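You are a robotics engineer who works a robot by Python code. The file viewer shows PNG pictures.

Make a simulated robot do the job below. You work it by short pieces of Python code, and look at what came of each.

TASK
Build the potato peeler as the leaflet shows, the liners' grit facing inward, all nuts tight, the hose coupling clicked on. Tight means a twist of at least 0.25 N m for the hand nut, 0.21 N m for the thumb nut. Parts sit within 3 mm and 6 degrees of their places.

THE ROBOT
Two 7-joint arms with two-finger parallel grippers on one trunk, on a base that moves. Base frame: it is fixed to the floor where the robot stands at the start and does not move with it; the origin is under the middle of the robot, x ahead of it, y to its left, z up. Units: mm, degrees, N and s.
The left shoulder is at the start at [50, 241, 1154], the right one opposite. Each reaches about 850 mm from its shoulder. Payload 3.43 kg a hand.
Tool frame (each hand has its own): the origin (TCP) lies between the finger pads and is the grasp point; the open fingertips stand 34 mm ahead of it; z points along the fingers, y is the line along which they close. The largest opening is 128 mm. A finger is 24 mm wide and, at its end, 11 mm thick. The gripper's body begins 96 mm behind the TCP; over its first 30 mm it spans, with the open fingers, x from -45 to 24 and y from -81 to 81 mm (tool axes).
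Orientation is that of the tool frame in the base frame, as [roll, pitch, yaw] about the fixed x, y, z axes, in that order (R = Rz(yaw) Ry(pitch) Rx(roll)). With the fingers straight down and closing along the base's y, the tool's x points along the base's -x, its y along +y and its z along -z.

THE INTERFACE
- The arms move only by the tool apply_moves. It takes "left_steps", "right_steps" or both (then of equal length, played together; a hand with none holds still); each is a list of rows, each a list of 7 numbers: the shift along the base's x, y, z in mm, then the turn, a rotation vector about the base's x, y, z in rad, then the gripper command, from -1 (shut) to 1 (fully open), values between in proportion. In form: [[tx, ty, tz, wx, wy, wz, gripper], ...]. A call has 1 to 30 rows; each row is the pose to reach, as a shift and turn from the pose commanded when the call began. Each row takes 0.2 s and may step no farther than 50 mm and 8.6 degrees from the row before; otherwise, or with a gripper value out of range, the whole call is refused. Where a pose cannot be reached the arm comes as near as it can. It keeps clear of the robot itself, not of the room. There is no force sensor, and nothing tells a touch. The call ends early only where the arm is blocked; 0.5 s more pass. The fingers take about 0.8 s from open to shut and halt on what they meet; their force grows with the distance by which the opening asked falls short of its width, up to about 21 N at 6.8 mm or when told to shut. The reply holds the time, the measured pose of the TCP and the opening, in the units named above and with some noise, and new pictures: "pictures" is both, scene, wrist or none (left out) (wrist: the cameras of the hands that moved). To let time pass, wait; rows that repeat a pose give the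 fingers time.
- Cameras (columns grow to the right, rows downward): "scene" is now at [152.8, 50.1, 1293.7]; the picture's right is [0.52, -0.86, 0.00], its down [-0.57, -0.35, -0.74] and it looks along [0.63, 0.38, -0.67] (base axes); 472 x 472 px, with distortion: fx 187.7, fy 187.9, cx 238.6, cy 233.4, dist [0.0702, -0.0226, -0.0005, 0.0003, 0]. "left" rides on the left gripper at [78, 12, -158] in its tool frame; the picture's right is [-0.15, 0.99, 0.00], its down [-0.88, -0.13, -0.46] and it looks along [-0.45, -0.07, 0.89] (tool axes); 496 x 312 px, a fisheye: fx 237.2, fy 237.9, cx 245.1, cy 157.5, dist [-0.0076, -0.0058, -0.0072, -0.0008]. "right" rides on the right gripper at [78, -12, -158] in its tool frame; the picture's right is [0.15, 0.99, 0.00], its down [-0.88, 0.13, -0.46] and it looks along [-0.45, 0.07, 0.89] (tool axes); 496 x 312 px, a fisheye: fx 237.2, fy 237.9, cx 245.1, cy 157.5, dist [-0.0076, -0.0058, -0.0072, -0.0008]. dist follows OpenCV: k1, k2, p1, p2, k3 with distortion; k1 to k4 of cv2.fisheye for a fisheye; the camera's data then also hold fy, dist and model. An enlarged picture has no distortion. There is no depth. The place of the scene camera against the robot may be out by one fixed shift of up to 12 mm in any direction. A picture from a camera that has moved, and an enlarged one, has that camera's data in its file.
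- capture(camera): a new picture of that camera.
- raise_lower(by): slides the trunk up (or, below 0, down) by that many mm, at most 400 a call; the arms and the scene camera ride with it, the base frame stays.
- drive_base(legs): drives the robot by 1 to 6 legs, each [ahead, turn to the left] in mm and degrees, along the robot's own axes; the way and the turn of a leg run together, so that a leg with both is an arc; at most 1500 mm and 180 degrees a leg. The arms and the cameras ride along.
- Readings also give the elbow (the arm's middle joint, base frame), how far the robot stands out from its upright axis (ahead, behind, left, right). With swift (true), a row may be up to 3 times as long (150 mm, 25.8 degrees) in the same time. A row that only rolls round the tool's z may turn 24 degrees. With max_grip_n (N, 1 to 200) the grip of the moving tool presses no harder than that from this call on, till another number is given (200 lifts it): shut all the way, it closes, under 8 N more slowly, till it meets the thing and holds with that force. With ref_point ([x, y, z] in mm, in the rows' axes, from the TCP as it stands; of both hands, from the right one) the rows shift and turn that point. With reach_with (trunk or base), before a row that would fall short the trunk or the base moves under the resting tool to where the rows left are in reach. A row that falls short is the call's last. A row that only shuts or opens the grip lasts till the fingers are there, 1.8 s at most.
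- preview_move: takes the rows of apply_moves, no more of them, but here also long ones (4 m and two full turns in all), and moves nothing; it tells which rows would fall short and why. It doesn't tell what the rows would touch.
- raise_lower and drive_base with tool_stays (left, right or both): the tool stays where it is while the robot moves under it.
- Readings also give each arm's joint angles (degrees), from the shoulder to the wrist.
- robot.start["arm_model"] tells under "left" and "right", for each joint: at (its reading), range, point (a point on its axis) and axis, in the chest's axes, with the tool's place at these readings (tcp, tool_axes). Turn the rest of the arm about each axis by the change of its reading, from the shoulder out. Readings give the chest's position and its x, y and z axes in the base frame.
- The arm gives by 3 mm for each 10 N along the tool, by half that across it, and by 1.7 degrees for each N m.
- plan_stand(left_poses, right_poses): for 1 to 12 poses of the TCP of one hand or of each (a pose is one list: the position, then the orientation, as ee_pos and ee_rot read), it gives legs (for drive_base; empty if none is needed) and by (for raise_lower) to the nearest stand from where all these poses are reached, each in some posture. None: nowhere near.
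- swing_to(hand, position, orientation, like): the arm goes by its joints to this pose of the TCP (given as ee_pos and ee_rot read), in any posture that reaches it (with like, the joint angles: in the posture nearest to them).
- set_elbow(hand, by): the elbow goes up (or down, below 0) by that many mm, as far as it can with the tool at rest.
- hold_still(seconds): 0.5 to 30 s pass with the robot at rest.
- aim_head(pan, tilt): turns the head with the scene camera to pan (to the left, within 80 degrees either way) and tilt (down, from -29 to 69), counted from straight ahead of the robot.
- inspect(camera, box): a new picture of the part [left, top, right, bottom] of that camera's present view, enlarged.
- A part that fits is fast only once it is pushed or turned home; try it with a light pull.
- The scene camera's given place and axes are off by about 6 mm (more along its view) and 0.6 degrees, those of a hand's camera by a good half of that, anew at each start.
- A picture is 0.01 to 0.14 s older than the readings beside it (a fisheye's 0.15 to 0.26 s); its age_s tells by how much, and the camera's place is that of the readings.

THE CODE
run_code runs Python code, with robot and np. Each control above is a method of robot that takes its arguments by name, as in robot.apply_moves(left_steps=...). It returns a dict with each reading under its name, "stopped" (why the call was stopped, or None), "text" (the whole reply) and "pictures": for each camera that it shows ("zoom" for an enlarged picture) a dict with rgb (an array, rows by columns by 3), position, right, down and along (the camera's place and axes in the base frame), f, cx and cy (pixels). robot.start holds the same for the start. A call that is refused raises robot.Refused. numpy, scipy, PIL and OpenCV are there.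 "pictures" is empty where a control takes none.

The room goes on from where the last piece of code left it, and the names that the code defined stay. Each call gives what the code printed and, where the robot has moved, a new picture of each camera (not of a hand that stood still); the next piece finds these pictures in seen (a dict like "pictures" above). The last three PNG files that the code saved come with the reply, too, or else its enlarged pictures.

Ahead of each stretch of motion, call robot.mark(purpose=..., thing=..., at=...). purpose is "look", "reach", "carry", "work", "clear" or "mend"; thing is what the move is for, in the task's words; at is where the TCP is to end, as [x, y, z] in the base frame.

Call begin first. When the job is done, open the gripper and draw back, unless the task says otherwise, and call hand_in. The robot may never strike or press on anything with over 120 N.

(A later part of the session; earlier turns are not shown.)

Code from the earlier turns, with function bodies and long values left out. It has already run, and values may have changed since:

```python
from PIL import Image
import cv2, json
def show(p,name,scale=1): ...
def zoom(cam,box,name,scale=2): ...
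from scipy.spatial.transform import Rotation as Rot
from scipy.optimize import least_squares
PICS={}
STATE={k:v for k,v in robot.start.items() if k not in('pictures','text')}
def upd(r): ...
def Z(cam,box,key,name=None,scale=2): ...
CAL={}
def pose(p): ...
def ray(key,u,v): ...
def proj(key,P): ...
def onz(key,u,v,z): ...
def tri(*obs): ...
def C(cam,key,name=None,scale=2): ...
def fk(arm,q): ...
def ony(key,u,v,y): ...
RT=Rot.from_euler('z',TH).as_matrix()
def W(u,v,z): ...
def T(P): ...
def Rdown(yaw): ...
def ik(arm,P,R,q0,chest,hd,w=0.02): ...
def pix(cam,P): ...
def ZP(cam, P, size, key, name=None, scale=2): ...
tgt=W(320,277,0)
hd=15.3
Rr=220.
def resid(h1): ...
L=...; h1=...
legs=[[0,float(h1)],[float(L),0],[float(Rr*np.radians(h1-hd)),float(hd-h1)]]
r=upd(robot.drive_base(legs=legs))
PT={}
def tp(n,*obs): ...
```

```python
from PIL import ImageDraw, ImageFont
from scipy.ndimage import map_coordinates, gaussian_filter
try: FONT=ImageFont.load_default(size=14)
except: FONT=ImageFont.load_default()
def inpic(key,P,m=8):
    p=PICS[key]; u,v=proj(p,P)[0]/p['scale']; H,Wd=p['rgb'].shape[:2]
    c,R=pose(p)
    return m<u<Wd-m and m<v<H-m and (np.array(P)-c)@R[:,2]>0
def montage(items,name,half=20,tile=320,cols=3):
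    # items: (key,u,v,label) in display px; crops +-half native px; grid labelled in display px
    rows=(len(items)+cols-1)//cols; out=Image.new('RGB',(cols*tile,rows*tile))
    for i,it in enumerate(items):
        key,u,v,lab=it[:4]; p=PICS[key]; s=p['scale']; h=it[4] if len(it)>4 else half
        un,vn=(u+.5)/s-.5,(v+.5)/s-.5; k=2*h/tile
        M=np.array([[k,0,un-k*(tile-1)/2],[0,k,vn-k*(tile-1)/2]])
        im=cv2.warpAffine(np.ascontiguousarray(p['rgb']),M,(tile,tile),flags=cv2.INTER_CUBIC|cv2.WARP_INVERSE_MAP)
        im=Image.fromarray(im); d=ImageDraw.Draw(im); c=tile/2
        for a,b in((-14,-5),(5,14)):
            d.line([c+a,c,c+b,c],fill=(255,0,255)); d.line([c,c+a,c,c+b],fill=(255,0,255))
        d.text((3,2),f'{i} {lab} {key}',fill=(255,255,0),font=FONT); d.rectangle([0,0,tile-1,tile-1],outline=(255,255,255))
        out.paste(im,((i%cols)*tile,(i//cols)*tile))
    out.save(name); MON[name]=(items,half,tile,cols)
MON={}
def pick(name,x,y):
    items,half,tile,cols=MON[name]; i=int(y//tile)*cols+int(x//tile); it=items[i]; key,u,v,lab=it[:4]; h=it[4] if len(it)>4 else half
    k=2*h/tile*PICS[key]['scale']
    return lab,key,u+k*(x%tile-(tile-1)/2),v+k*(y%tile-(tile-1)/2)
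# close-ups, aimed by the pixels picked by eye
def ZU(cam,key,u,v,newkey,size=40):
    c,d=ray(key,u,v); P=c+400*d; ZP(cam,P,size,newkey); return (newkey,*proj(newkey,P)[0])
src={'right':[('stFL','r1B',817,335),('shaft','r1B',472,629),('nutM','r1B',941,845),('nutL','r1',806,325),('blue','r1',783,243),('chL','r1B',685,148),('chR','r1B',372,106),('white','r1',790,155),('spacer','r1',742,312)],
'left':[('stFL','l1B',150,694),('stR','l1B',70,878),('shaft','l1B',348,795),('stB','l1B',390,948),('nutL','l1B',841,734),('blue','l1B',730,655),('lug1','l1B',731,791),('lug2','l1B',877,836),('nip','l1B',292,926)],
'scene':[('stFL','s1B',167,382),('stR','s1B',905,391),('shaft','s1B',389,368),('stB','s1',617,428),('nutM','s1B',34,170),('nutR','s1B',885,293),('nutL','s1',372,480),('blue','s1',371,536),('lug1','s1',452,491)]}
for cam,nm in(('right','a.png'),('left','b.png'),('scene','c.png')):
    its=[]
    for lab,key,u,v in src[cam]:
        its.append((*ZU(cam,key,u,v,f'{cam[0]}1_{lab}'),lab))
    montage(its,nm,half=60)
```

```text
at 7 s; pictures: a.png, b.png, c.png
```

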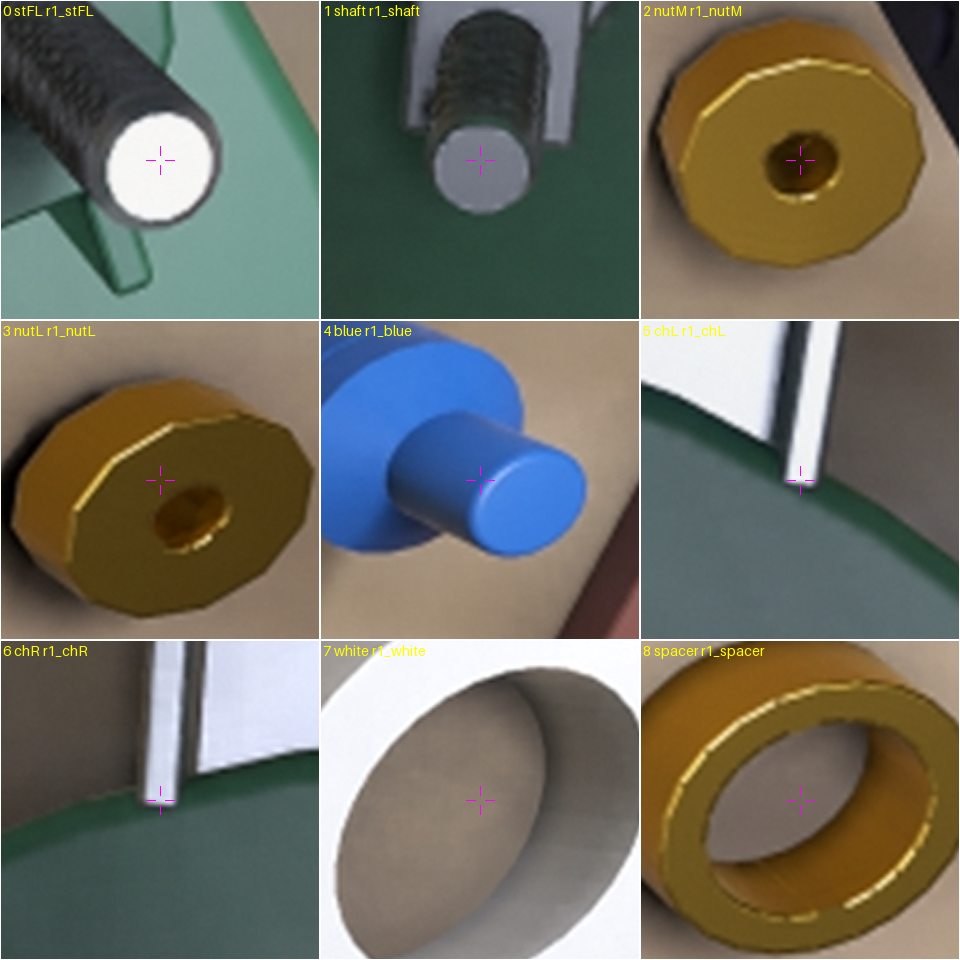

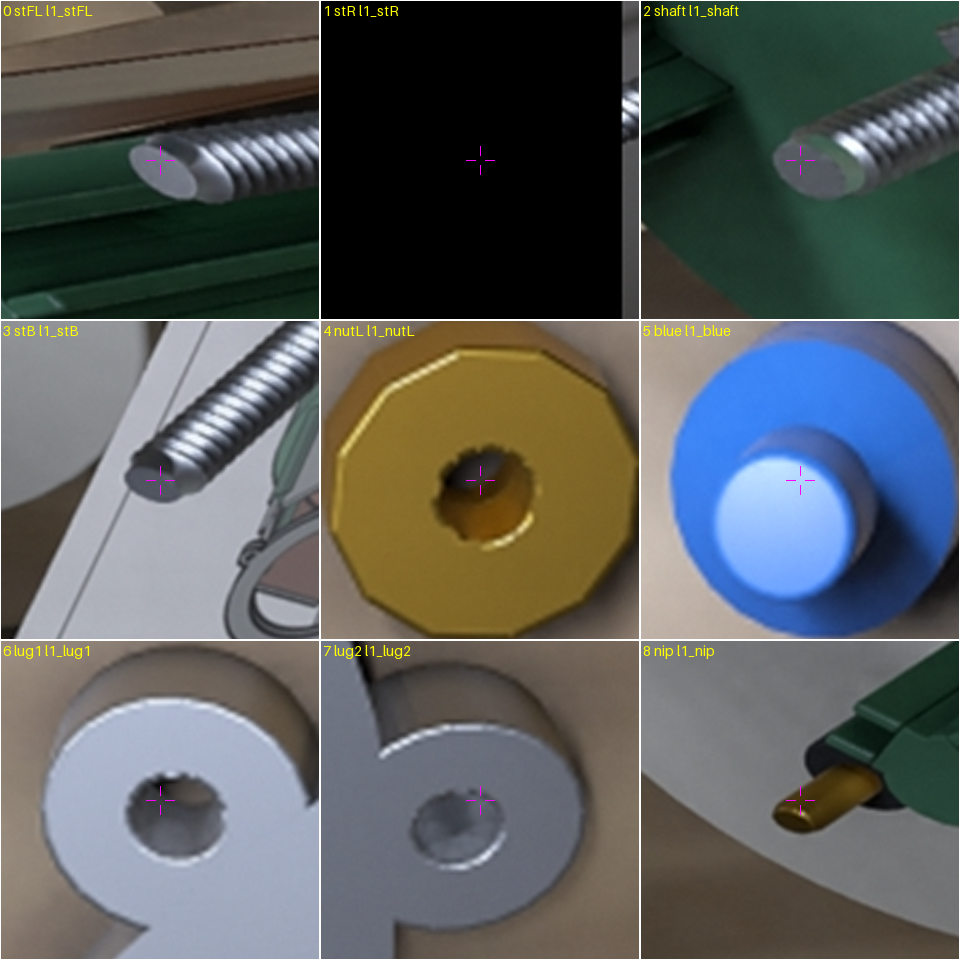

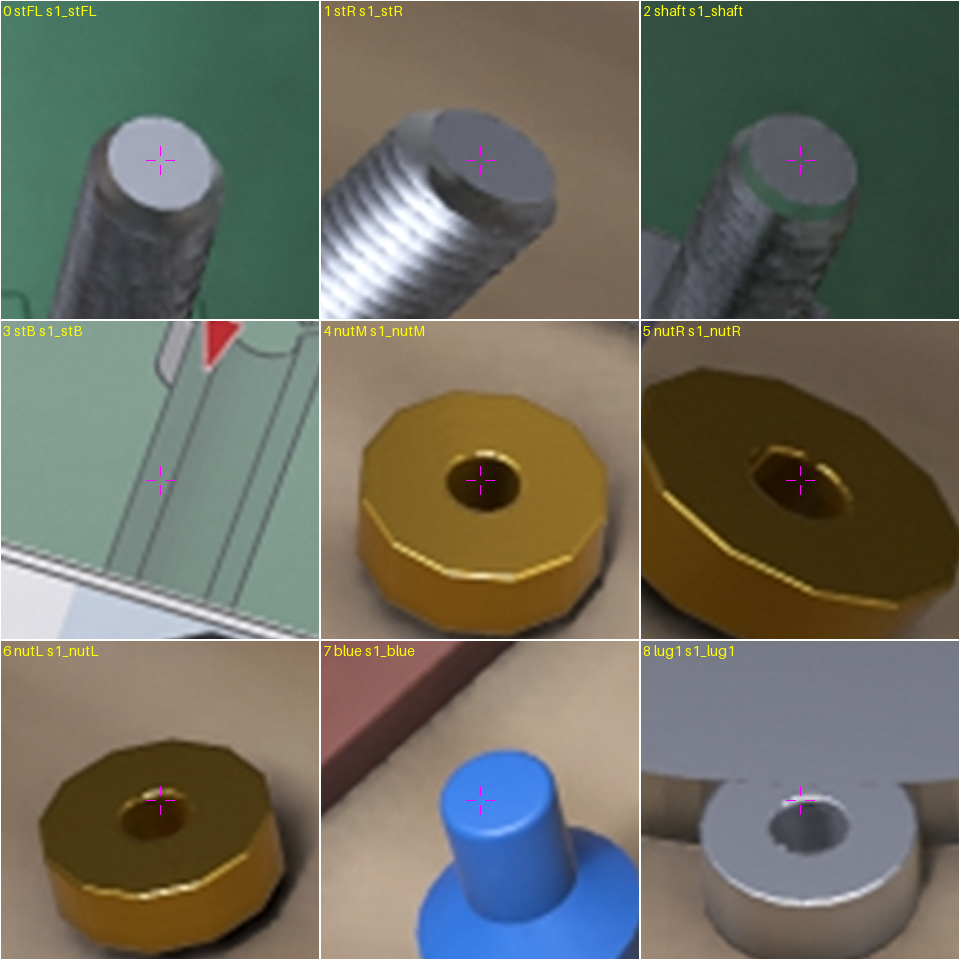

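```python
OBS=[]
def add(name,pts,sig=0.04):
    for xy in pts:
        lab,key,u,v=pick(name,*xy); OBS.append((lab,key,u,v,sig))
add('a.png',[(159,166),(481,169),(801,165),(192,517),(528,502),(800,484),(160,803),(813,818)])
add('b.png',[(163,171),(810,171),(154,483),(486,497),(784,527),(175,818),(459,829),(794,818)])
add('c.png',[(161,163),(492,156),(803,160),(484,482),(801,484),(156,816),(498,793),(808,826)])
ZP('scene',PT['stB']+[0,0,15],50,'s1_stB'); ZP('scene',PT['chL'],40,'s1_chL'); ZP('scene',PT['chR'],40,'s1_chR'); ZP('scene',PT['lug2'],40,'s1_lug2'); ZP('scene',PT['spacer'],40,'s1_spacer')
ZP('left',PT['spacer'],40,'l1_spacer'); ZP('right',PT['nutR']+[-30,-10,25],60,'r1_nutR')
its=[('s1_stB',*proj('s1_stB',PT['stB']+[0,0,15])[0],'stB',130),('s1_chL',*proj('s1_chL',PT['chL'])[0],'chL'),('s1_chR',*proj('s1_chR',PT['chR'])[0],'chR'),('s1_lug2',*proj('s1_lug2',PT['lug2'])[0],'lug2'),('s1_spacer',*proj('s1_spacer',PT['spacer'])[0],'spacer',90),('l1_spacer',*proj('l1_spacer',PT['spacer'])[0],'spacer',90),('r1_nutR',*proj('r1_nutR',PT['nutR']+[-30,-10,25])[0],'nutR',130),('l1B',70,878,'stR',12),('r0B2',757,660,'stFL',20)]
montage(its,'a.png',half=60)
its=[('s0B',771,58,'stR'),('s0B',402,263,'shaft'),('s0B2',*proj('s0B2',PT['stB']+[0,0,15])[0],'stB',50),('s0B',133,651,'chL'),('s0B',407,704,'chR'),('s0L',203,388,'nutL'),('s0L',222,524,'blue'),('s0L',590,385,'lug1'),('s0L',373,214,'lug2'),('s0L',441,444,'spacer',30),('s0lid',457,316,'nip'),('s0K',440,217,'nutR')]
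montage(its,'b.png',half=20,cols=4,tile=260)
its=[('l0a',494,337,'chL'),('l0a',221,443,'chR'),('l0b',538,364,'nutL'),('l0b',372,281,'blue'),('l0b',321,425,'spacer'),('l0b',574,545,'lug2'),('r0B2',441,618,'nutM'),('r0B2',706,587,'lug1'),('r0B2',830,478,'spacer',35)]
montage(its,'c.png',half=20)
```

```text
at 7 s; pictures: a.png, b.png, c.png
```

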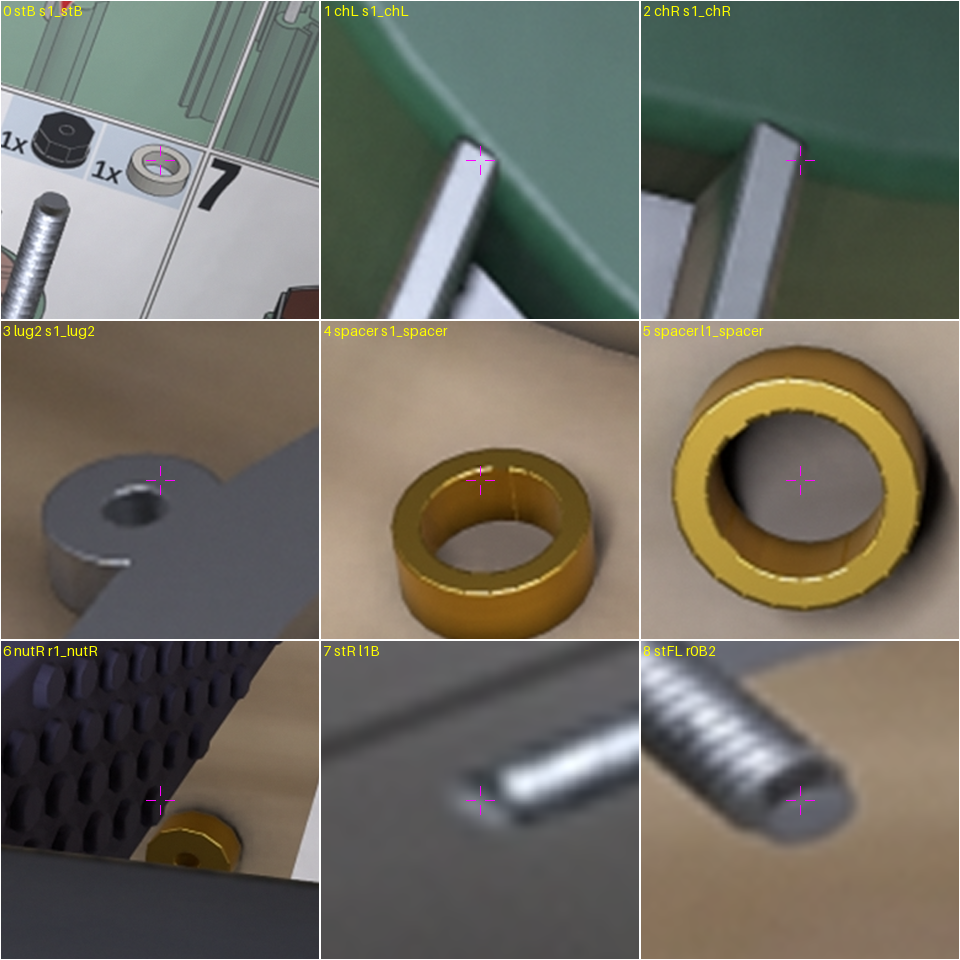

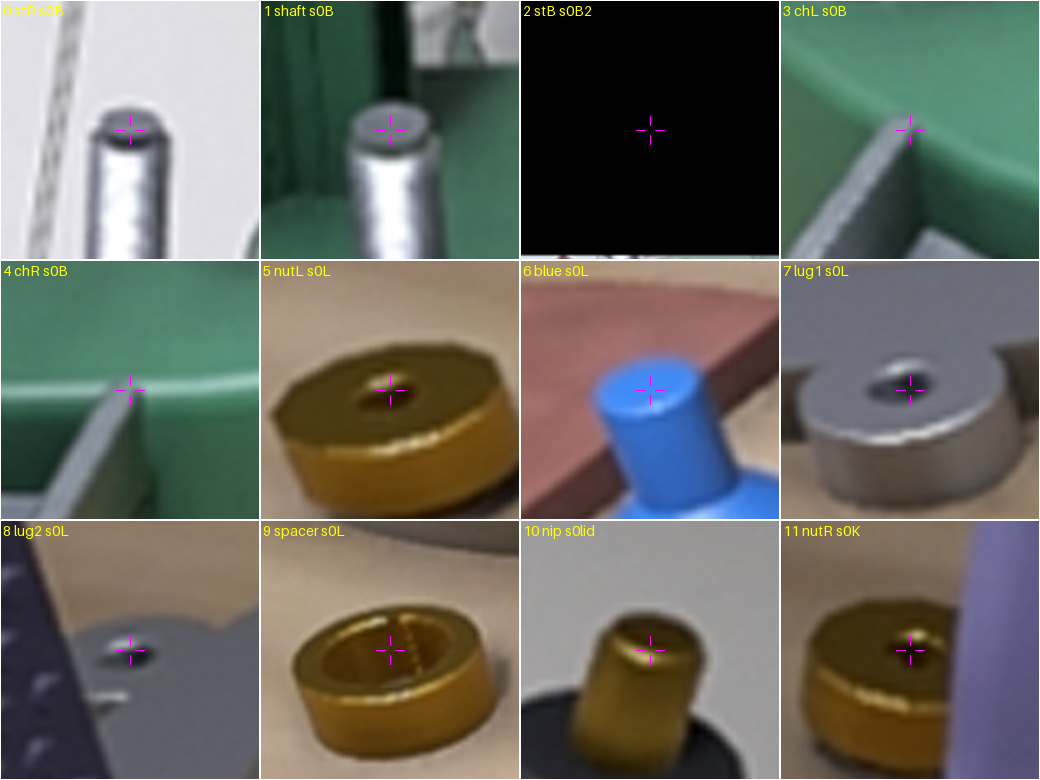

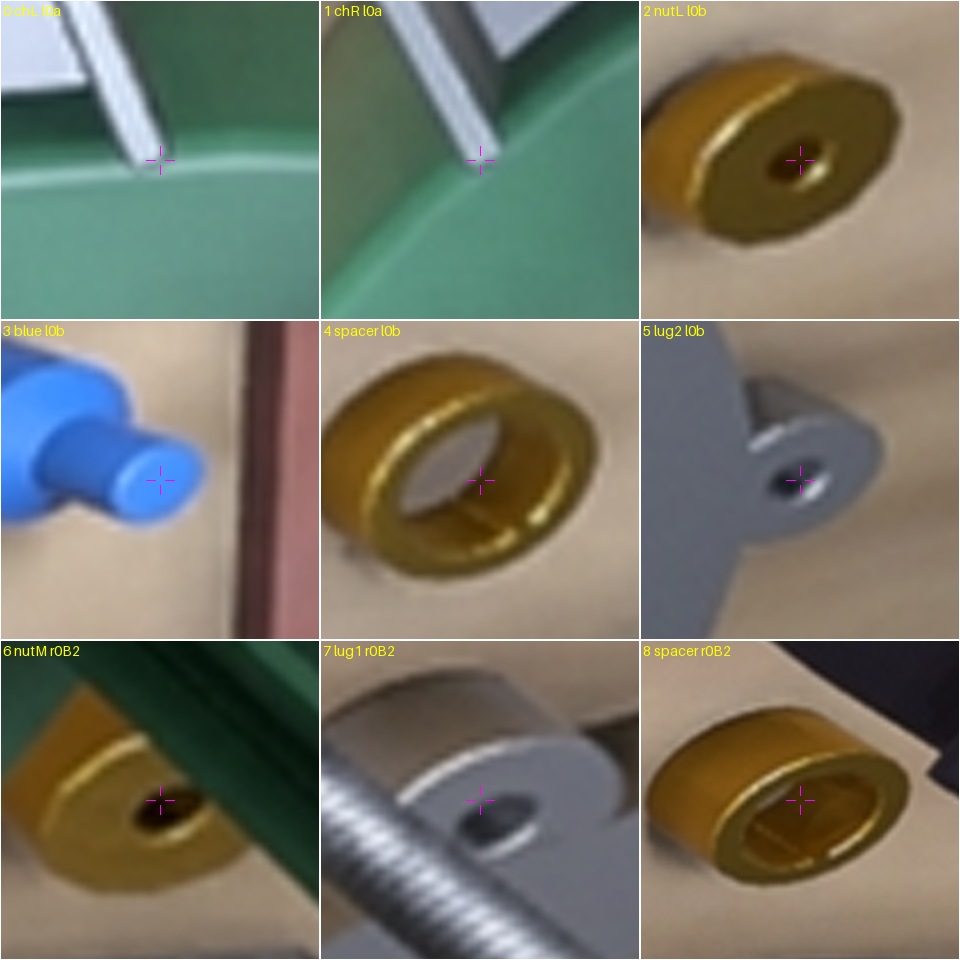

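```python
add('a.png',[(52,202),(481,148),(782,134),(135,508),(491,521),(798,494),(187,860),(481,805),(808,812)],0.05)
add('b.png',[(130,123),(391,123),(905,116),(126,383),(386,393),(647,383),(902,385),(127,653),(386,651),(653,634),(914,650)],0.05)
add('c.png',[(153,164),(488,160),(798,161),(159,481),(480,483),(799,482),(170,814),(497,826),(810,818)],0.06)
def Wn(sig): return 1/np.radians(sig)
def grp(key):
    p=PICS[key]; return (p['cam'],round(p['state']['t'],2))
def BA(verbose=True,use=None,sb=(0.01,0.01,0.001),gs=(0.3,0.03)):
    obs=[o for o in OBS if (use is None or use(o))]
    labs=sorted({o[0] for o in obs if sum(x[0]==o[0] for x in obs)>1}); obs=[o for o in obs if o[0] in labs]
    sv=dict(CAL); CAL.clear()
    D=[]
    for lab,key,u,v,sig in obs:
        c,d=ray(key,u,v); c,R=pose(PICS[key]); D.append((labs.index(lab),PICS[key]['cam'],grp(key),c,R,R.T@d,sig))
    P0=np.array([tri(*[(o[1],o[2],o[3]) for o in obs if o[0]==l])[0] for l in labs])
    CAL.update(sv)
    cams=sorted({d[1] for d in D}); gr=sorted({d[2] for d in D})
    nc=len(cams); ng=len(gr)
    def f(x):
        k=x[:6*nc].reshape(-1,6); g=x[6*nc:6*nc+6*ng].reshape(-1,6); b=x[6*nc+6*ng:6*nc+6*ng+3]; P=x[6*nc+6*ng+3:].reshape(-1,3); res=[]
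        Rb=Rot.from_euler('z',b[2]).as_matrix()
        Rk=[Rot.from_rotvec(a[:3]).as_matrix() for a in k]; Rg=[Rot.from_rotvec(a[:3]).as_matrix() for a in g]
        for i,cam,gg,c,R,dc,sig in D:
            j=cams.index(cam); m=gr.index(gg); cc=c+R@k[j,3:]+g[m,3:]; RR=Rg[m]@R@Rk[j]
            if gg[1]==0: cc=Rb@cc+[b[0],b[1],0]; RR=Rb@RR
            q=RR.T@(P[i]-cc); q/=np.linalg.norm(q); res+=list(np.cross(q,dc)*Wn(sig))
        for j,cam in enumerate(cams):
            s=(0.5,10) if cam.startswith('scene') else (0.25,2.2)
            res+=list(k[j,:3]*Wn(s[0]))+list(k[j,3:]/s[1])
        res+=list((g[:,:3]*Wn(gs[1])).ravel())+list((g[:,3:]/gs[0]).ravel())
        res+=[b[0]/sb[0],b[1]/sb[1],b[2]*Wn(sb[2])]
        return np.array(res)
    x0=np.r_[np.zeros(6*nc+6*ng+3),P0.ravel()]
    xs=np.r_[np.tile([.003]*3+[2]*3,nc+ng),1,1,.003,np.ones(P0.size)*2]
    s=least_squares(f,x0,x_scale=xs,loss='soft_l1',f_scale=2)
    k=s.x[:6*nc].reshape(-1,6); P=s.x[6*nc+6*ng+3:].reshape(-1,3); cov=np.linalg.pinv(s.jac.T@s.jac,rcond=1e-15); sd=np.sqrt(np.diag(cov))
    if verbose:
        print('cost',2*s.cost,'n',len(D),'base',s.x[6*nc+6*ng:6*nc+6*ng+2],np.degrees(s.x[6*nc+6*ng+2]))
        for j,cam in enumerate(cams): print(cam,np.degrees(k[j,:3]),k[j,3:],'sd',np.degrees(sd[6*j:6*j+3]),sd[6*j+3:6*j+6])
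        e=np.linalg.norm(s.fun[:3*len(D)].reshape(-1,3),axis=1)
        print('worst',[(obs[i][0],obs[i][1],round(e[i],1)) for i in np.argsort(-e)[:6]])
        for i,l in enumerate(labs): print(l,P[i],T(P[i]),sd[6*nc+6*ng+3+3*i:][:3])
    return {cam:k[j] for j,cam in enumerate(cams)},dict(zip(labs,P)),dict(zip(gr,s.x[6*nc:6*nc+6*ng].reshape(-1,6)))
k,P,g=BA()
k,P,g=BA(sb=(8,8,.5))
```

```text
cost 45.090105675188276 n 53 base [0. 0.] -4.4812313418416565e-06
left [ 0.34  0.25 -0.01] [1.78 0.05 5.45] sd [0.19 0.09 0.08] [1.63 1.58 2.84]
right [ 0.17 -0.43 -0.2 ] [-0.64 -0.59 -4.62] sd [0.17 0.12 0.09] [1.73 1.69 2.81]
scene [ 0.64  0.16 -0.72] [ -0.57  -0.46 -19.25] sd [0.12 0.13 0.13] [1.8  2.02 2.56]
worst [('chL', 's0B', np.float64(1.1)), ('stFL', 'r0B2', np.float64(1.1)), ('stB', 's1_stB', np.float64(0.9)), ('stFL', 's1_stFL', np.float64(0.8)), ('blue', 'r1_blue', np.float64(0.8)), ('nutL', 'r1_nutL', np.float64(0.7))]
blue [513.77 826.03 805.92] [713.53 661.18 805.92] [2.35 1.73 3.  ]
chL [523.3  485.69 830.88] [632.92 330.39 830.88] [2.39 1.81 2.97]
chR [549.03 393.39 830.87] [633.38 234.58 830.87] [2.45 1.88 2.96]
lug1 [696.07 833.87 774.23] [891.43 620.64 774.23] [2.74 1.91 3.07]
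lug2 [ 751.17 1048.52  774.51] [1001.22  813.14  774.51] [3.04 2.14 3.31]
nip [991.35 160.71 811.97] [ 998.62 -106.57  811.97] [3.36 2.55 3.43]
nutL [596.96 969.09 777.56] [831.52 777.22 777.56] [2.57 1.86 3.15]
nutM [731.21 711.89 777.04] [893.14 493.71 777.04] [2.94 2.21 3.51]
nutR [1007.87  324.59  776.91] [1057.8    47.14  776.91] [3.71 2.45 3.66]
shaft [665.55 475.66 907.39] [767.47 283.18 907.39] [2.43 1.92 2.88]
spacer [624.22 846.   775.32] [825.33 651.3  775.32] [2.59 1.85 3.05]
stB [ 754.7   566.94 1001.32] [ 877.55  347.7  1001.32] [2.44 1.97 2.89]
stFL [ 541.38  507.05 1000.82] [ 655.99  346.22 1000.82] [2.13 1.76 2.76]
stR [ 699.03  352.51 1001.44] [ 767.27  155.56 1001.44] [2.41 2.   2.89]
cost 43.07066486268606 n 53 base [1.24 4.12] -0.025770052960325907
left [ 0.31  0.24 -0.01] [-0.2   0.43  5.62] sd [0.19 0.11 0.15] [2.12 1.72 2.71]
right [ 0.14 -0.43 -0.2 ] [ 0.96 -0.19 -3.69] sd [0.17 0.14 0.16] [2.15 1.71 2.66]
scene [ 0.66  0.17 -0.73] [ -0.89  -1.46 -16.94] sd [0.12 0.17 0.16] [1.96 2.13 2.91]
worst [('chL', 's0B', np.float64(1.2)), ('stFL', 'r0B2', np.float64(1.0)), ('stB', 's1_stB', np.float64(0.9)), ('stFL', 's1_stFL', np.float64(0.8)), ('nutL', 'r1_nutL', np.float64(0.8)), ('blue', 'r1_blue', np.float64(0.8))]
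blue [514.09 824.49 809.64] [713.43 659.62 809.64] [2.42 2.01 3.98]
chL [523.51 487.16 834.35] [633.51 331.76 834.35] [2.35 2.11 3.88]
chR [549.   395.68 834.36] [633.95 236.79 834.36] [2.43 2.54 3.88]
lug1 [694.81 832.25 778.29] [889.8  619.41 778.29] [3.02 2.16 4.23]
lug2 [ 749.48 1045.04  778.54] [998.68 810.23 778.54] [3.6  3.3  4.39]
nip [987.5  164.91 815.86] [ 996.02 -101.5   815.86] [4.69 4.28 4.43]
nutL [596.56 966.28 781.57] [830.39 774.62 781.57] [2.79 2.71 4.24]
nutM [729.63 711.35 781.09] [891.48 493.61 781.09] [3.24 2.18 4.58]
nutR [1003.92  327.44  780.98] [1054.75   50.93  780.98] [4.96 3.41 4.73]
shaft [664.45 477.18 910.3 ] [766.82 284.94 910.3 ] [2.56 2.2  3.5 ]
spacer [623.59 844.27 779.36] [824.27 649.8  779.36] [2.74 2.16 4.19]
stB [ 752.8   567.66 1003.44] [ 875.9   348.89 1003.44] [2.83 2.   3.14]
stFL [ 541.35  508.28 1002.82] [ 656.28  347.42 1002.82] [2.09 1.97 3.02]
stR [ 697.56  355.13 1003.54] [ 766.55  158.48 1003.54] [2.7  2.8  3.16]
at 7 s; pictures: none, as the robot has not moved
```

```python
CAL.update(BA(False)[0])
MNT={}
for arm,sg in(('left',1),('right',-1)):
    p=PICS[arm[0]+'1']; R=Rot.from_euler('xyz',STATE[arm+'_ee_rot'],degrees=True).as_matrix()
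    Rc=np.array([p['right'],p['down'],p['along']]).T
    print(arm,np.round(R.T@(p['position']-np.array(STATE[arm+'_ee_pos'])),2).tolist(),np.round(R.T@Rc,4).T.tolist())
    p=robot.start['pictures'][arm]; R=Rot.from_euler('xyz',robot.start[arm+'_ee_rot'],degrees=True).as_matrix()
    Rc=np.array([p['right'],p['down'],p['along']]).T
    print(arm,np.round(R.T@(p['position']-np.array(robot.start[arm+'_ee_pos'])),2).tolist(),np.round(R.T@Rc,4).T.tolist())
def tcp(arm,st=None):
    st=st or STATE
    return np.array(st[arm+'_ee_pos'],float),Rot.from_euler('xyz',st[arm+'_ee_rot'],degrees=True).as_matrix()
def ft(arm,x,y,z):
    P,R=tcp(arm); return P+R@np.array([x,y,z])
for cam,nm,arms in(('left','a.png',['left']),('right','b.png',['right']),('scene','c.png',['left','right'])):
    its=[]
    for arm in arms:
        for sy in(-1,1):
            key=f'{cam[0]}1_f{arm[0]}{sy}'; ZP(cam,ft(arm,0,sy*66,30),60 if cam!='scene' else 44,key)
            for sx in(-1,1):
                its.append((key,*proj(key,ft(arm,sx*12,sy*64,34))[0],f'f{arm[0]}{sx}{sy}'))
    montage(its,nm,half=70,cols=2 if cam!='scene' else 4,tile=400 if cam!='scene' else 280)
```

```text
left [78.48, 11.09, -157.4] [[-0.1444, 0.9895, 0.002], [-0.8809, -0.1276, -0.4558], [-0.4508, -0.0676, 0.8901]]
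left [77.28, 10.91, -158.38] [[-0.1467, 0.9891, 0.0032], [-0.881, -0.1292, -0.4552], [-0.4499, -0.0696, 0.8904]]
right [78.47, -10.02, -159.17] [[0.1456, 0.9893, 0.0023], [-0.881, 0.1307, -0.4548], [-0.4503, 0.0643, 0.8905]]
right [77.03, -12.4, -157.43] [[0.146, 0.9893, -0.001], [-0.8807, 0.1295, -0.4555], [-0.4504, 0.0673, 0.8902]]
at 7 s; pictures: a.png, b.png, c.png
```

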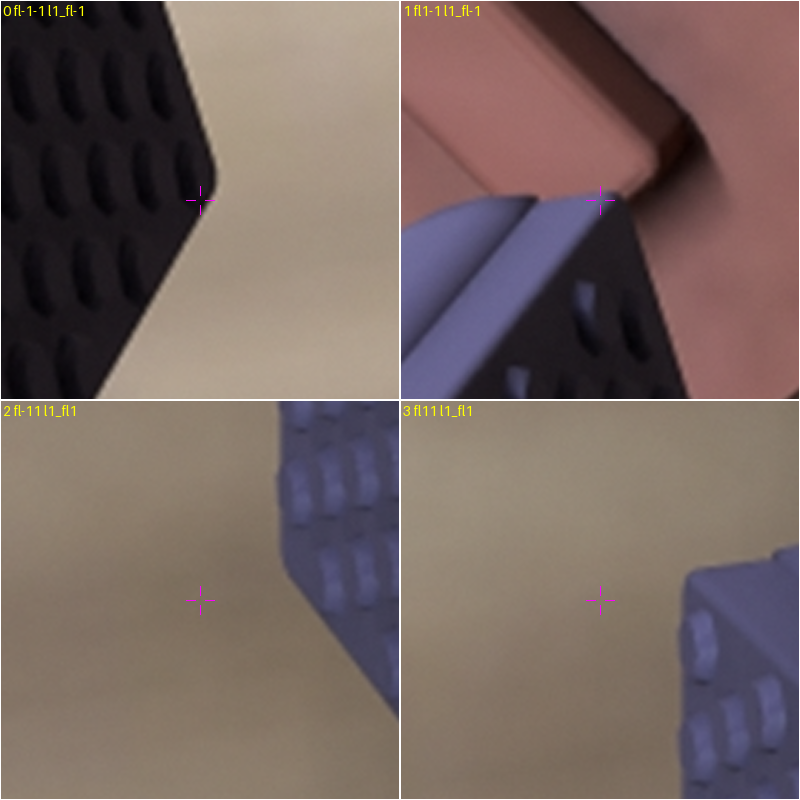

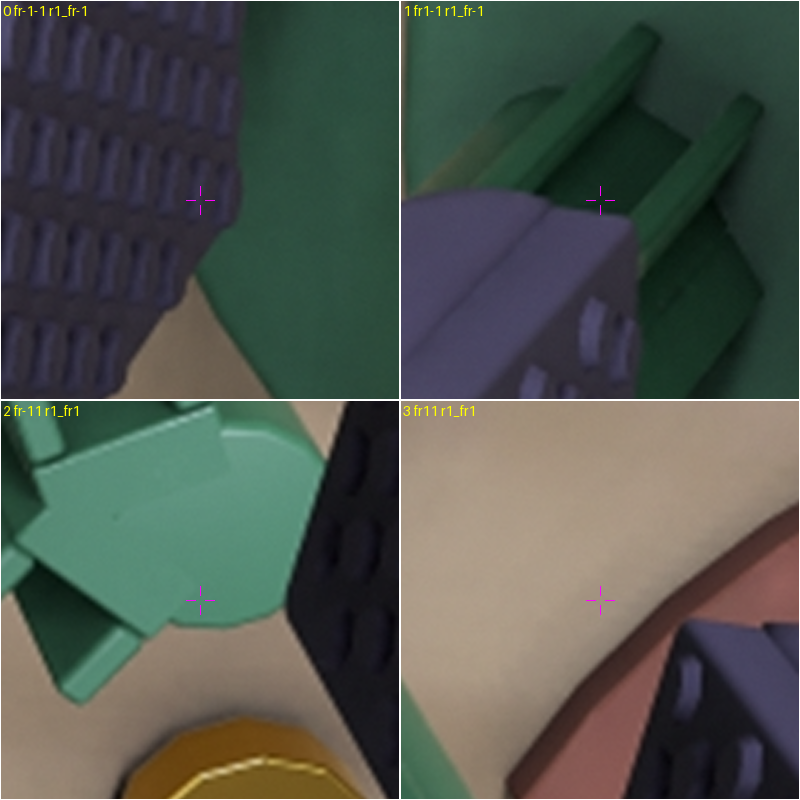

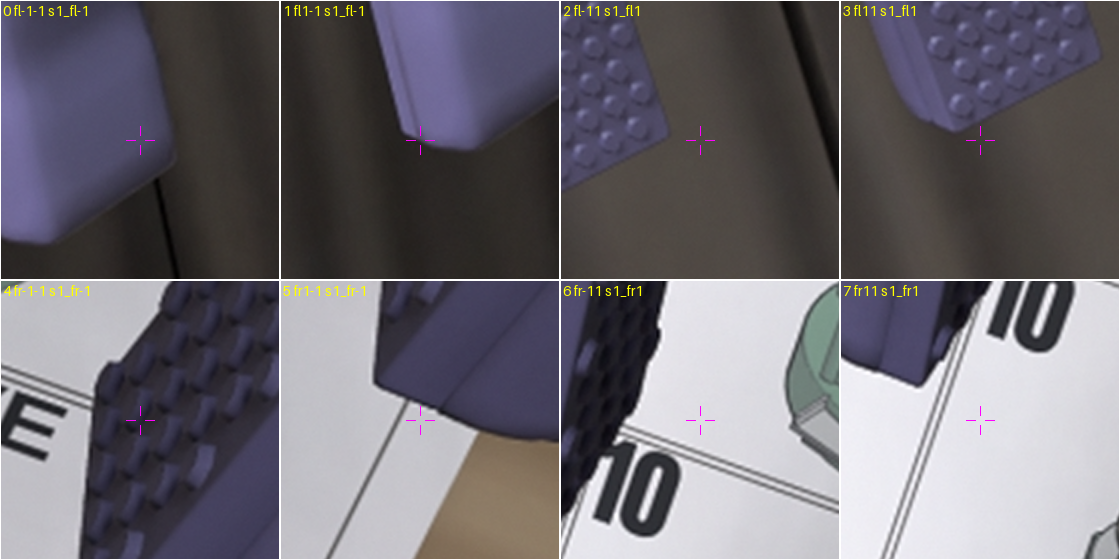

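```python
FOBS=[]
def addf(name,pts,sig=0.04):
    for xy in pts:
        lab,key,u,v=pick(name,*xy); arm={'l':'left','r':'right'}[lab[1]]; s=lab[2:]
        sx=-1 if s.startswith('-') else 1; sy=-1 if s.endswith('-1') else 1
        FOBS.append((arm,sx,sy,key,u,v,sig,TC1[arm],STATE[arm+'_width']))
a=np.radians(8.4); b=np.radians(27.07)
for arm,sg in(('left',1),('right',-1)):
    Rz=Rot.from_euler('z',sg*a).as_matrix()
    MNT[arm]=(Rz@np.array([78.7,0,-158.1]),Rz@np.array([[0,1,0],[-np.cos(b),0,-np.sin(b)],[-np.sin(b),0,np.cos(b)]]).T)
def tcp_from(p):
    arm=p['cam']; R=np.array([p['right'],p['down'],p['along']],float).T; U,_,Vt=np.linalg.svd(R); R=U@Vt
    Rt=R@MNT[arm][1].T; return np.array(p['position'],float)-Rt@MNT[arm][0],Rt
TC1={arm:tcp_from(PICS[arm[0]+'1']) for arm in('left','right')}
for arm in TC1: print(arm,TC1[arm][0],Rot.from_matrix(TC1[arm][1]).as_euler('xyz',degrees=True))
for arm in TC1: t=tcp_from(PICS[arm[0]+'0']); print(arm,t[0],Rot.from_matrix(t[1]).as_euler('xyz',degrees=True))
addf('a.png',[(219,186),(619,192),(283,567),(686,573)])
addf('b.png',[(236,222),(634,219),(286,607),(682,619)])
addf('c.png',[(403,132),(669,136),(956,132),(97,382),(374,384),(922,387)],0.06)
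def BA(verbose=True,use=None,sb=(0.01,0.01,0.001),gs=(0.3,0.03),hs=(0.25,2.2)):
    obs=[o for o in OBS if (use is None or use(o))]
    labs=sorted({o[0] for o in obs if sum(x[0]==o[0] for x in obs)>1}); obs=[o for o in obs if o[0] in labs]
    P0=np.array([tri(*[(o[1],o[2],o[3]) for o in obs if o[0]==l])[0] for l in labs])
    sv=dict(CAL); CAL.clear(); D=[]; F=[]
    for lab,key,u,v,sig in obs:
        c,d=ray(key,u,v); c,R=pose(PICS[key]); D.append((labs.index(lab),PICS[key]['cam'],grp(key),c,R,R.T@d,sig))
    for arm,sx,sy,key,u,v,sig,tc,w in FOBS:
        c,d=ray(key,u,v); c,R=pose(PICS[key]); F.append((arm,sx,sy,PICS[key]['cam'],c,R,R.T@d,sig,tc,w))
    CAL.update(sv)
    cams=sorted({d[1] for d in D}); gr=sorted({d[2] for d in D}); nc=len(cams); ng=len(gr); o=6*nc+6*ng
    ii=np.array([d[0] for d in D]); jj=np.array([cams.index(d[1]) for d in D]); mm=np.array([gr.index(d[2]) for d in D]); t0=np.array([d[2][1]==0 for d in D])
    cs=np.array([d[3] for d in D]); Rs=np.array([d[4] for d in D]); ds=np.array([d[5] for d in D]); ws=np.array([Wn(d[6]) for d in D])
    def f(x):
        k=x[:6*nc].reshape(-1,6); g=x[6*nc:o].reshape(-1,6); b=x[o:o+3]; fg=x[o+3:o+6]; P=x[o+6:].reshape(-1,3)
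        Rb=Rot.from_euler('z',b[2]).as_matrix(); Rk=Rot.from_rotvec(k[:,:3]).as_matrix(); Rg=Rot.from_rotvec(g[:,:3]).as_matrix()
        cc=cs+np.einsum('nij,nj->ni',Rs,k[jj,3:])+g[mm,3:]; RR=Rg[mm]@Rs@Rk[jj]
        cc[t0]=cc[t0]@Rb.T+[b[0],b[1],0]; RR[t0]=Rb@RR[t0]
        q=np.einsum('nji,nj->ni',RR,P[ii]-cc); q/=np.linalg.norm(q,axis=1)[:,None]; res=list((np.cross(q,ds)*ws[:,None]).ravel())
        for arm,sx,sy,cam,c,R,dc,sig,tc,w in F:
            j=cams.index(cam); X=tc[0]+tc[1]@np.array([sx*(12+fg[0]),sy*(w/2+fg[1]),34+fg[2]])
            q=(R@Rk[j]).T@(X-c-R@k[j,3:]); q/=np.linalg.norm(q); res+=list(np.cross(q,dc)*Wn(sig))
        for j,cam in enumerate(cams):
            s=(0.5,10) if cam.startswith('scene') else hs
            res+=list(k[j,:3]*Wn(s[0]))+list(k[j,3:]/s[1])
        res+=list((g[:,:3]*Wn(gs[1])).ravel())+list((g[:,3:]/gs[0]).ravel())
        res+=[b[0]/sb[0],b[1]/sb[1],b[2]*Wn(sb[2]),fg[0]/1.,fg[1]/1.,fg[2]/.5]
        return np.array(res)
    x0=np.r_[np.zeros(o+6),P0.ravel()]
    xs=np.r_[np.tile([.003]*3+[2]*3,nc+ng),1,1,.003,1,1,1,np.ones(P0.size)*2]
    s=least_squares(f,x0,x_scale=xs,loss='soft_l1',f_scale=2)
    k=s.x[:6*nc].reshape(-1,6); P=s.x[o+6:].reshape(-1,3); J=s.jac*xs; sd=np.sqrt(np.diag(np.linalg.pinv(J.T@J,rcond=1e-15)))*xs
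    if verbose:
        print('cost',round(2*s.cost,1),'n',len(D),'base',s.x[o:o+2],round(np.degrees(s.x[o+2]),2),'finger',s.x[o+3:o+6])
        for j,cam in enumerate(cams): print(cam,np.degrees(k[j,:3]),k[j,3:],'sd',np.degrees(sd[6*j:6*j+3]),sd[6*j+3:6*j+6])
        e=np.linalg.norm(s.fun[:3*(len(D)+len(F))].reshape(-1,3),axis=1)
        print('worst',[(obs[i][0],obs[i][1],float(round(e[i],1))) for i in np.argsort(-e[:len(D)])[:6]],'fing',e[len(D):])
        if verbose==1:
            for i,l in enumerate(labs): print(l,P[i],T(P[i]),sd[o+6+3*i:][:3])
    return {cam:k[j] for j,cam in enumerate(cams)},dict(zip(labs,P)),dict(zip(gr,s.x[6*nc:o].reshape(-1,6)))
k,P,g=BA()
k2,P2,g2=BA(sb=(8,8,.5))
```

```text
left [ 525.64  882.08 1065.66] [-179.88    0.03 -165.7 ]
right [ 588.65  467.29 1131.26] [ 179.93    0.1  -165.73]
left [ 412.72  445.46 1065.89] [-179.92   -0.02 -179.94]
right [ 371.78   27.35 1130.27] [179.94   0.12 179.99]
cost 72.4 n 53 base [-0.  0.] 0.0 finger [-0.21  0.79 -0.03]
left [0.29 0.18 0.05] [-0.84 -0.11  7.71] sd [0.15 0.07 0.04] [0.28 0.57 0.74]
right [ 0.25 -0.64 -0.09] [-1.43 -0.94 -4.99] sd [0.14 0.08 0.05] [0.35 0.56 0.8 ]
scene [ 0.55  0.33 -0.67] [  0.8    0.46 -19.91] sd [0.11 0.09 0.08] [0.73 0.8  0.64]
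worst [('stFL', 'r0B2', 1.4), ('stFL', 'r1_stFL', 0.9), ('blue', 'l0b', 0.9), ('stFL', 's1_stFL', 0.9), ('chL', 's0B', 0.8), ('chL', 'l0a', 0.8)] fing [0.4  0.42 0.49 0.69 2.58 0.53 1.44 0.93 0.51 0.62 0.46 1.07 0.67 0.87]
blue [515.18 823.2  804.08] [714.14 658.09 804.08] [0.71 0.45 0.95]
chL [523.69 482.66 829.75] [632.49 327.36 829.75] [0.69 0.44 1.16]
chR [549.2  390.2  829.83] [632.7  231.45 829.83] [0.71 0.44 1.13]
lug1 [697.8  830.7  772.03] [892.27 617.13 772.03] [1.   0.56 1.18]
lug2 [ 753.54 1045.65  771.87] [1002.75  809.75  771.87] [1.38 1.02 1.56]
nip [992.45 156.3  810.42] [ 998.52 -111.12  810.42] [1.52 1.04 1.89]
nutL [598.82 966.21 775.24] [832.55 773.95 775.24] [0.9  0.67 1.2 ]
nutM [732.82 708.73 774.73] [893.87 490.24 774.73] [1.35 1.21 2.11]
nutR [1008.54  319.77  775.83] [1057.17   42.3   775.83] [2.13 0.82 2.28]
shaft [666.45 472.52 905.81] [767.51 279.91 905.81] [0.6  0.44 1.01]
spacer [625.85 842.97 773.18] [826.11 647.95 773.18] [0.88 0.57 1.08]
stB [755.7  563.8  999.88] [877.69 344.4  999.88] [0.69 0.53 1.09]
stFL [542.02 504.68 999.48] [655.98 343.77 999.48] [0.42 0.37 0.81]
stR [ 699.85  349.12 1000.11] [ 767.17  152.08 1000.11] [0.73 0.49 1.09]
cost 68.5 n 53 base [-0.99  1.56] -0.06 finger [-0.2   0.79 -0.04]
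left [0.21 0.14 0.06] [-0.71 -0.4   7.7 ] sd [0.15 0.07 0.04] [0.3  0.58 0.75]
right [ 0.21 -0.66 -0.07] [-1.34 -1.09 -5.  ] sd [0.14 0.08 0.06] [0.35 0.55 0.82]
scene [ 0.6   0.38 -0.68] [  0.48   0.7  -19.88] sd [0.11 0.09 0.08] [0.77 0.79 0.66]
worst [('chL', 's0B', 1.0), ('stFL', 'r0B2', 1.0), ('stFL', 's1_stFL', 0.9), ('blue', 'l0b', 0.9), ('stFL', 'r1_stFL', 0.7), ('stR', 'l1B', 0.7)] fing [0.52 0.4  0.39 0.79 2.33 0.68 1.32 0.9  0.6  0.37 0.73 1.04 0.8  0.95]
blue [515.35 823.24 804.6 ] [714.32 658.07 804.6 ] [0.71 0.45 1.01]
chL [523.63 483.11 830.03] [632.55 327.81 830.03] [0.7  0.5  1.22]
chR [549.06 390.69 830.15] [632.69 231.96 830.15] [0.73 0.55 1.19]
lug1 [697.88 830.61 772.71] [892.32 617.02 772.71] [1.02 0.56 1.26]
lug2 [ 753.76 1045.33  772.52] [1002.88  809.38  772.52] [1.42 1.07 1.61]
nip [992.03 156.38 811.34] [ 998.14 -110.93  811.34] [1.67 1.25 1.99]
nutL [599.02 966.   775.9 ] [832.69 773.69 775.9 ] [0.9  0.7  1.27]
nutM [732.77 708.77 775.39] [893.82 490.29 775.39] [1.37 1.21 2.16]
nutR [1008.26  319.96  776.46] [1056.96   42.57  776.46] [2.28 0.95 2.37]
shaft [666.17 472.78 906.34] [767.31 280.24 906.34] [0.62 0.47 1.05]
spacer [625.97 842.91 773.83] [826.2  647.86 773.83] [0.88 0.57 1.15]
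stB [ 755.33  563.89 1000.4 ] [ 877.36  344.6  1000.4 ] [0.73 0.55 1.1 ]
stFL [541.81 504.95 999.75] [655.85 344.09 999.75] [0.44 0.39 0.83]
stR [ 699.28  349.51 1000.64] [ 766.72  152.6  1000.64] [0.8  0.59 1.12]
at 7 s; pictures: none, as the robot has not moved
```

```python
CAL.update(k); PT.update(P)
def ortho(key,Pc,half,px=8,grid=5,lab='',ang=None,marks=None):
    # top view on the plane z=Pc[2]; up = +u (ahead), left = +v ; Pc in table frame
    p=PICS[key]; n=int(2*half*px); t=(np.arange(n)-(n-1)/2)/px
    du,dv=np.meshgrid(-t,-t,indexing='ij')
    Q=np.stack([Pc[0]+du,Pc[1]+dv,np.full_like(du,Pc[2])],-1).reshape(-1,3)@RT.T
    uv=(proj(p,Q)+.5)/p['scale']-.5 if not('dist' in p and p['model']!='fisheye') else (proj(p,Q)+.5)/p['scale']-.5
    im=cv2.remap(np.ascontiguousarray(p['rgb']),uv[:,0].reshape(n,n).astype('f4'),uv[:,1].reshape(n,n).astype('f4'),cv2.INTER_CUBIC)
    im=Image.fromarray(im); d=ImageDraw.Draw(im)
    xy=lambda u,v:((n-1)/2-(v-Pc[1])*px,(n-1)/2-(u-Pc[0])*px)
    if grid:
        for a in np.arange(np.ceil((Pc[0]-half)/grid)*grid,Pc[0]+half,grid):
            for b in np.arange(np.ceil((Pc[1]-half)/grid)*grid,Pc[1]+half,grid):
                x,y=xy(a,b); d.point([(x,y),(x+1,y),(x,y+1),(x+1,y+1)],fill=(255,255,0))
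    if marks:
        for m in marks:
            d.line([xy(*q[:2]) for q in m],fill=(255,0,255),width=1)
    d.text((3,2),f'{lab} {key} c={np.round(Pc,1).tolist()} {px}px/mm',fill=(0,255,255),font=FONT)
    return im
def sheet(ims,name,cols=2):
    w=max(i.width for i in ims); h=max(i.height for i in ims); rows=(len(ims)+cols-1)//cols
    o=Image.new('RGB',(w*cols,h*rows))
    for i,im in enumerate(ims): o.paste(im,((i%cols)*w,(i//cols)*h))
    o.save(name)
PC=np.array([767.2,280.0])
def post(i,r=128): a=np.radians(30+60*i); return PC+r*np.array([np.cos(a),np.sin(a)])  # 0 B(stud),1 L,2 FL(stud),3 FR,4 R(stud),5 BR
for i in range(6):
    for cam in('right','scene','left'):
        Pw=W(*post(i,120),957)
        u,v=pix(cam,Pw)[0]
        if 5<u<467 and 5<v<(467 if cam=='scene' else 225): ZP(cam,Pw,50,f'{cam[0]}1_p{i}')
for cam in('right','scene','left'): ZP(cam,W(*PC,865),50,f'{cam[0]}1_sh')
ims=[]
for i in(3,2,1):
    for cam in('r','s'):
        ims.append(ortho(f'{cam}1_p{i}',[*post(i,120),957],22,10,lab=f'p{i}'))
sheet(ims,'a.png')
show(PICS['l1_sh'],'b.png'); show(PICS['s1_sh'],'c.png')
```

```text
at 7 s; pictures: a.png, b.png, c.png
```

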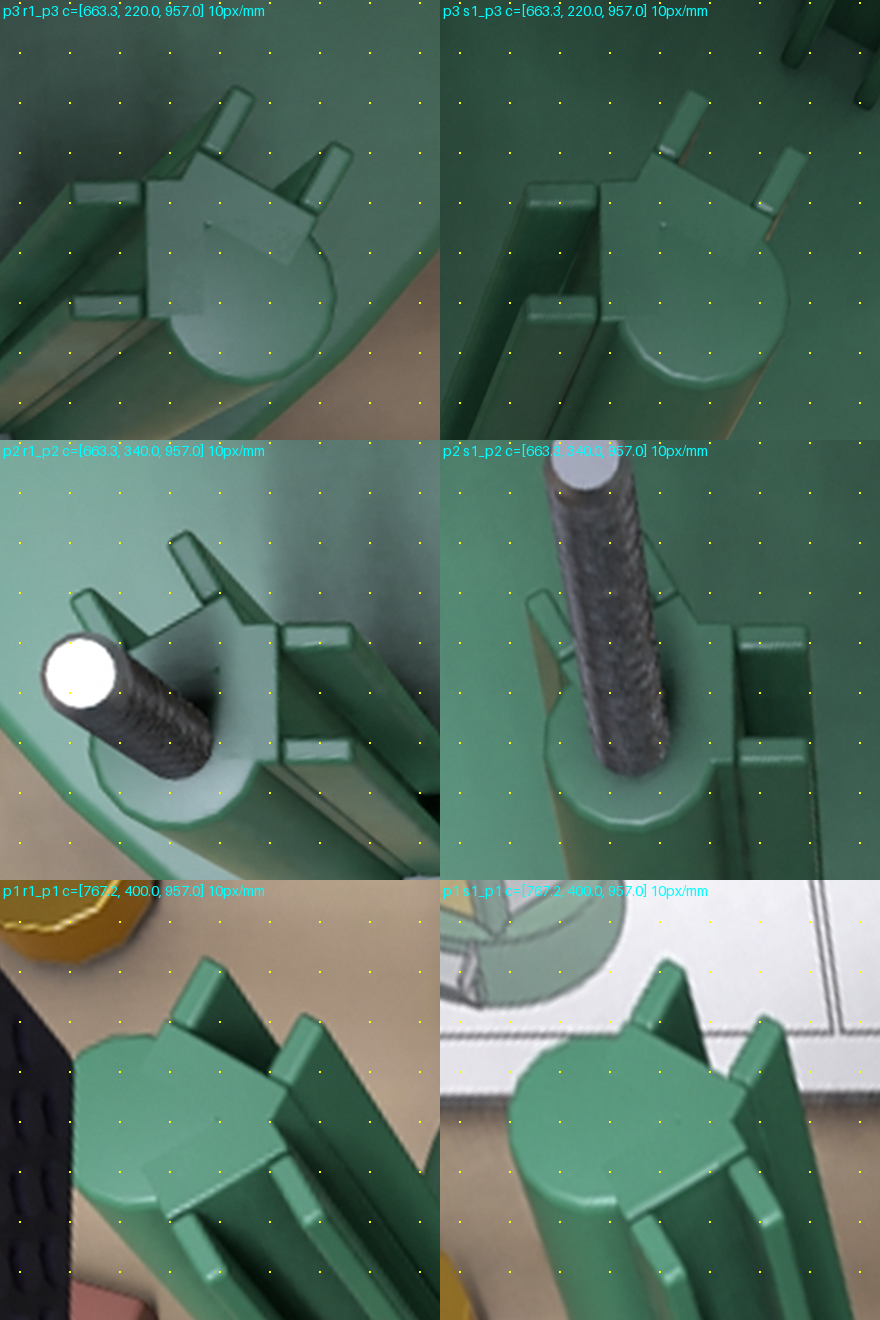

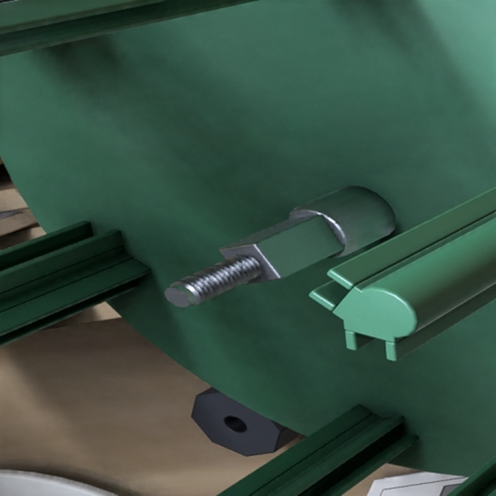

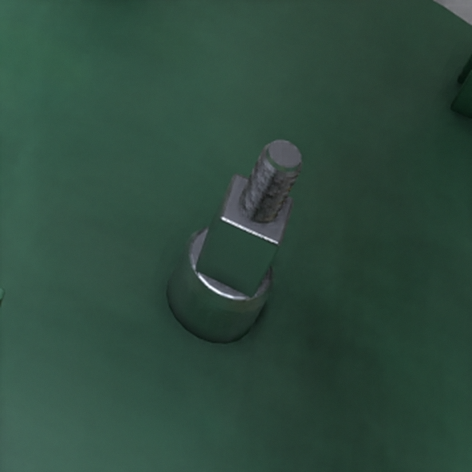

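```python
for gg,v in g.items(): print(gg,np.degrees(v[:3]),v[3:])
for lab,key,u,v,sig in OBS:
    if lab in('stFL','shaft','chL','chR','stR'):
        print(lab,key,T(onz(key,u,v,PT[lab][2]))-T(PT[lab]))
for key in['s1_stFL','s1_p2','s1_p3','r1_stFL','r1_p2']:
    p=PICS[key]; print(key,p['position'],p['along'],p['f'],p['cx'],p['cy'],p['rgb'].shape)
its=[(key,*proj(key,PT['stFL'])[0],'stFL') for key in['s1_stFL','s1_p2','r1_stFL','r1_p2','l1_stFL','l1_p2']]
montage(its,'a.png',half=60)
```

```text
('left', 0.0) [ 0.02 -0.   -0.01] [0.01 0.19 0.06]
('left', 7.2) [-0.02  0.    0.01] [-0.02 -0.06  0.08]
('right', 0.0) [0.01 0.02 0.04] [-0.28  0.15  0.03]
('right', 7.2) [-0.04 -0.03 -0.03] [ 0.65 -0.64 -0.11]
('scene', 0.0) [-0.01 -0.01 -0.02] [ 0.11 -0.1  -0.01]
('scene', 7.2) [0.02 0.01 0.03] [-0.33  0.31 -0.05]
stFL r1_stFL [-0.67  1.21  0.  ]
shaft r1_shaft [-0.46  1.22  0.  ]
chL r1_chL [-0.6   1.25  0.  ]
chR r1_chR [-0.54  1.17  0.  ]
stFL l1_stFL [-0.08  0.63  0.  ]
shaft l1_shaft [0.01 0.28 0.  ]
stFL s1_stFL [ 0.56 -0.74  0.  ]
stR s1_stR [ 0.55 -0.88  0.  ]
shaft s1_shaft [ 0.19 -0.86  0.  ]
chL s1_chL [ 0.34 -0.66  0.  ]
chR s1_chR [ 0.19 -0.64  0.  ]
stR l1B [-0.52  1.59  0.  ]
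stFL r0B2 [ 0.71 -1.48  0.  ]
stR s0B [-0.12  0.44  0.  ]
shaft s0B [-0.18  0.61  0.  ]
chL s0B [-0.83  0.42  0.  ]
chR s0B [-0.32  0.37  0.  ]
chL l0a [ 0.1  -0.57  0.  ]
chR l0a [ 0.04 -0.43 -0.  ]
s1_stFL [ 371.3  434.1 1293.7] [ 0.52  0.53 -0.67] 2235.3 -216.8 -465.6 (472, 472, 3)
s1_p2 [ 371.3  434.1 1293.7] [ 0.52  0.53 -0.67] 1789.0 -116.5 -417.9 (472, 472, 3)
s1_p3 [ 371.3  434.1 1293.7] [ 0.52  0.53 -0.67] 1835.1 -750.8 -752.4 (472, 472, 3)
r1_stFL [ 515.8  436.7 1289.2] [ 0.42  0.18 -0.89] 1850.3 -141.7 812.2 (496, 496, 3)
r1_p2 [ 515.8  436.7 1289.2] [ 0.42  0.18 -0.89] 1850.3 -61.3 822.1 (496, 496, 3)
at 7 s; pictures: a.png
```

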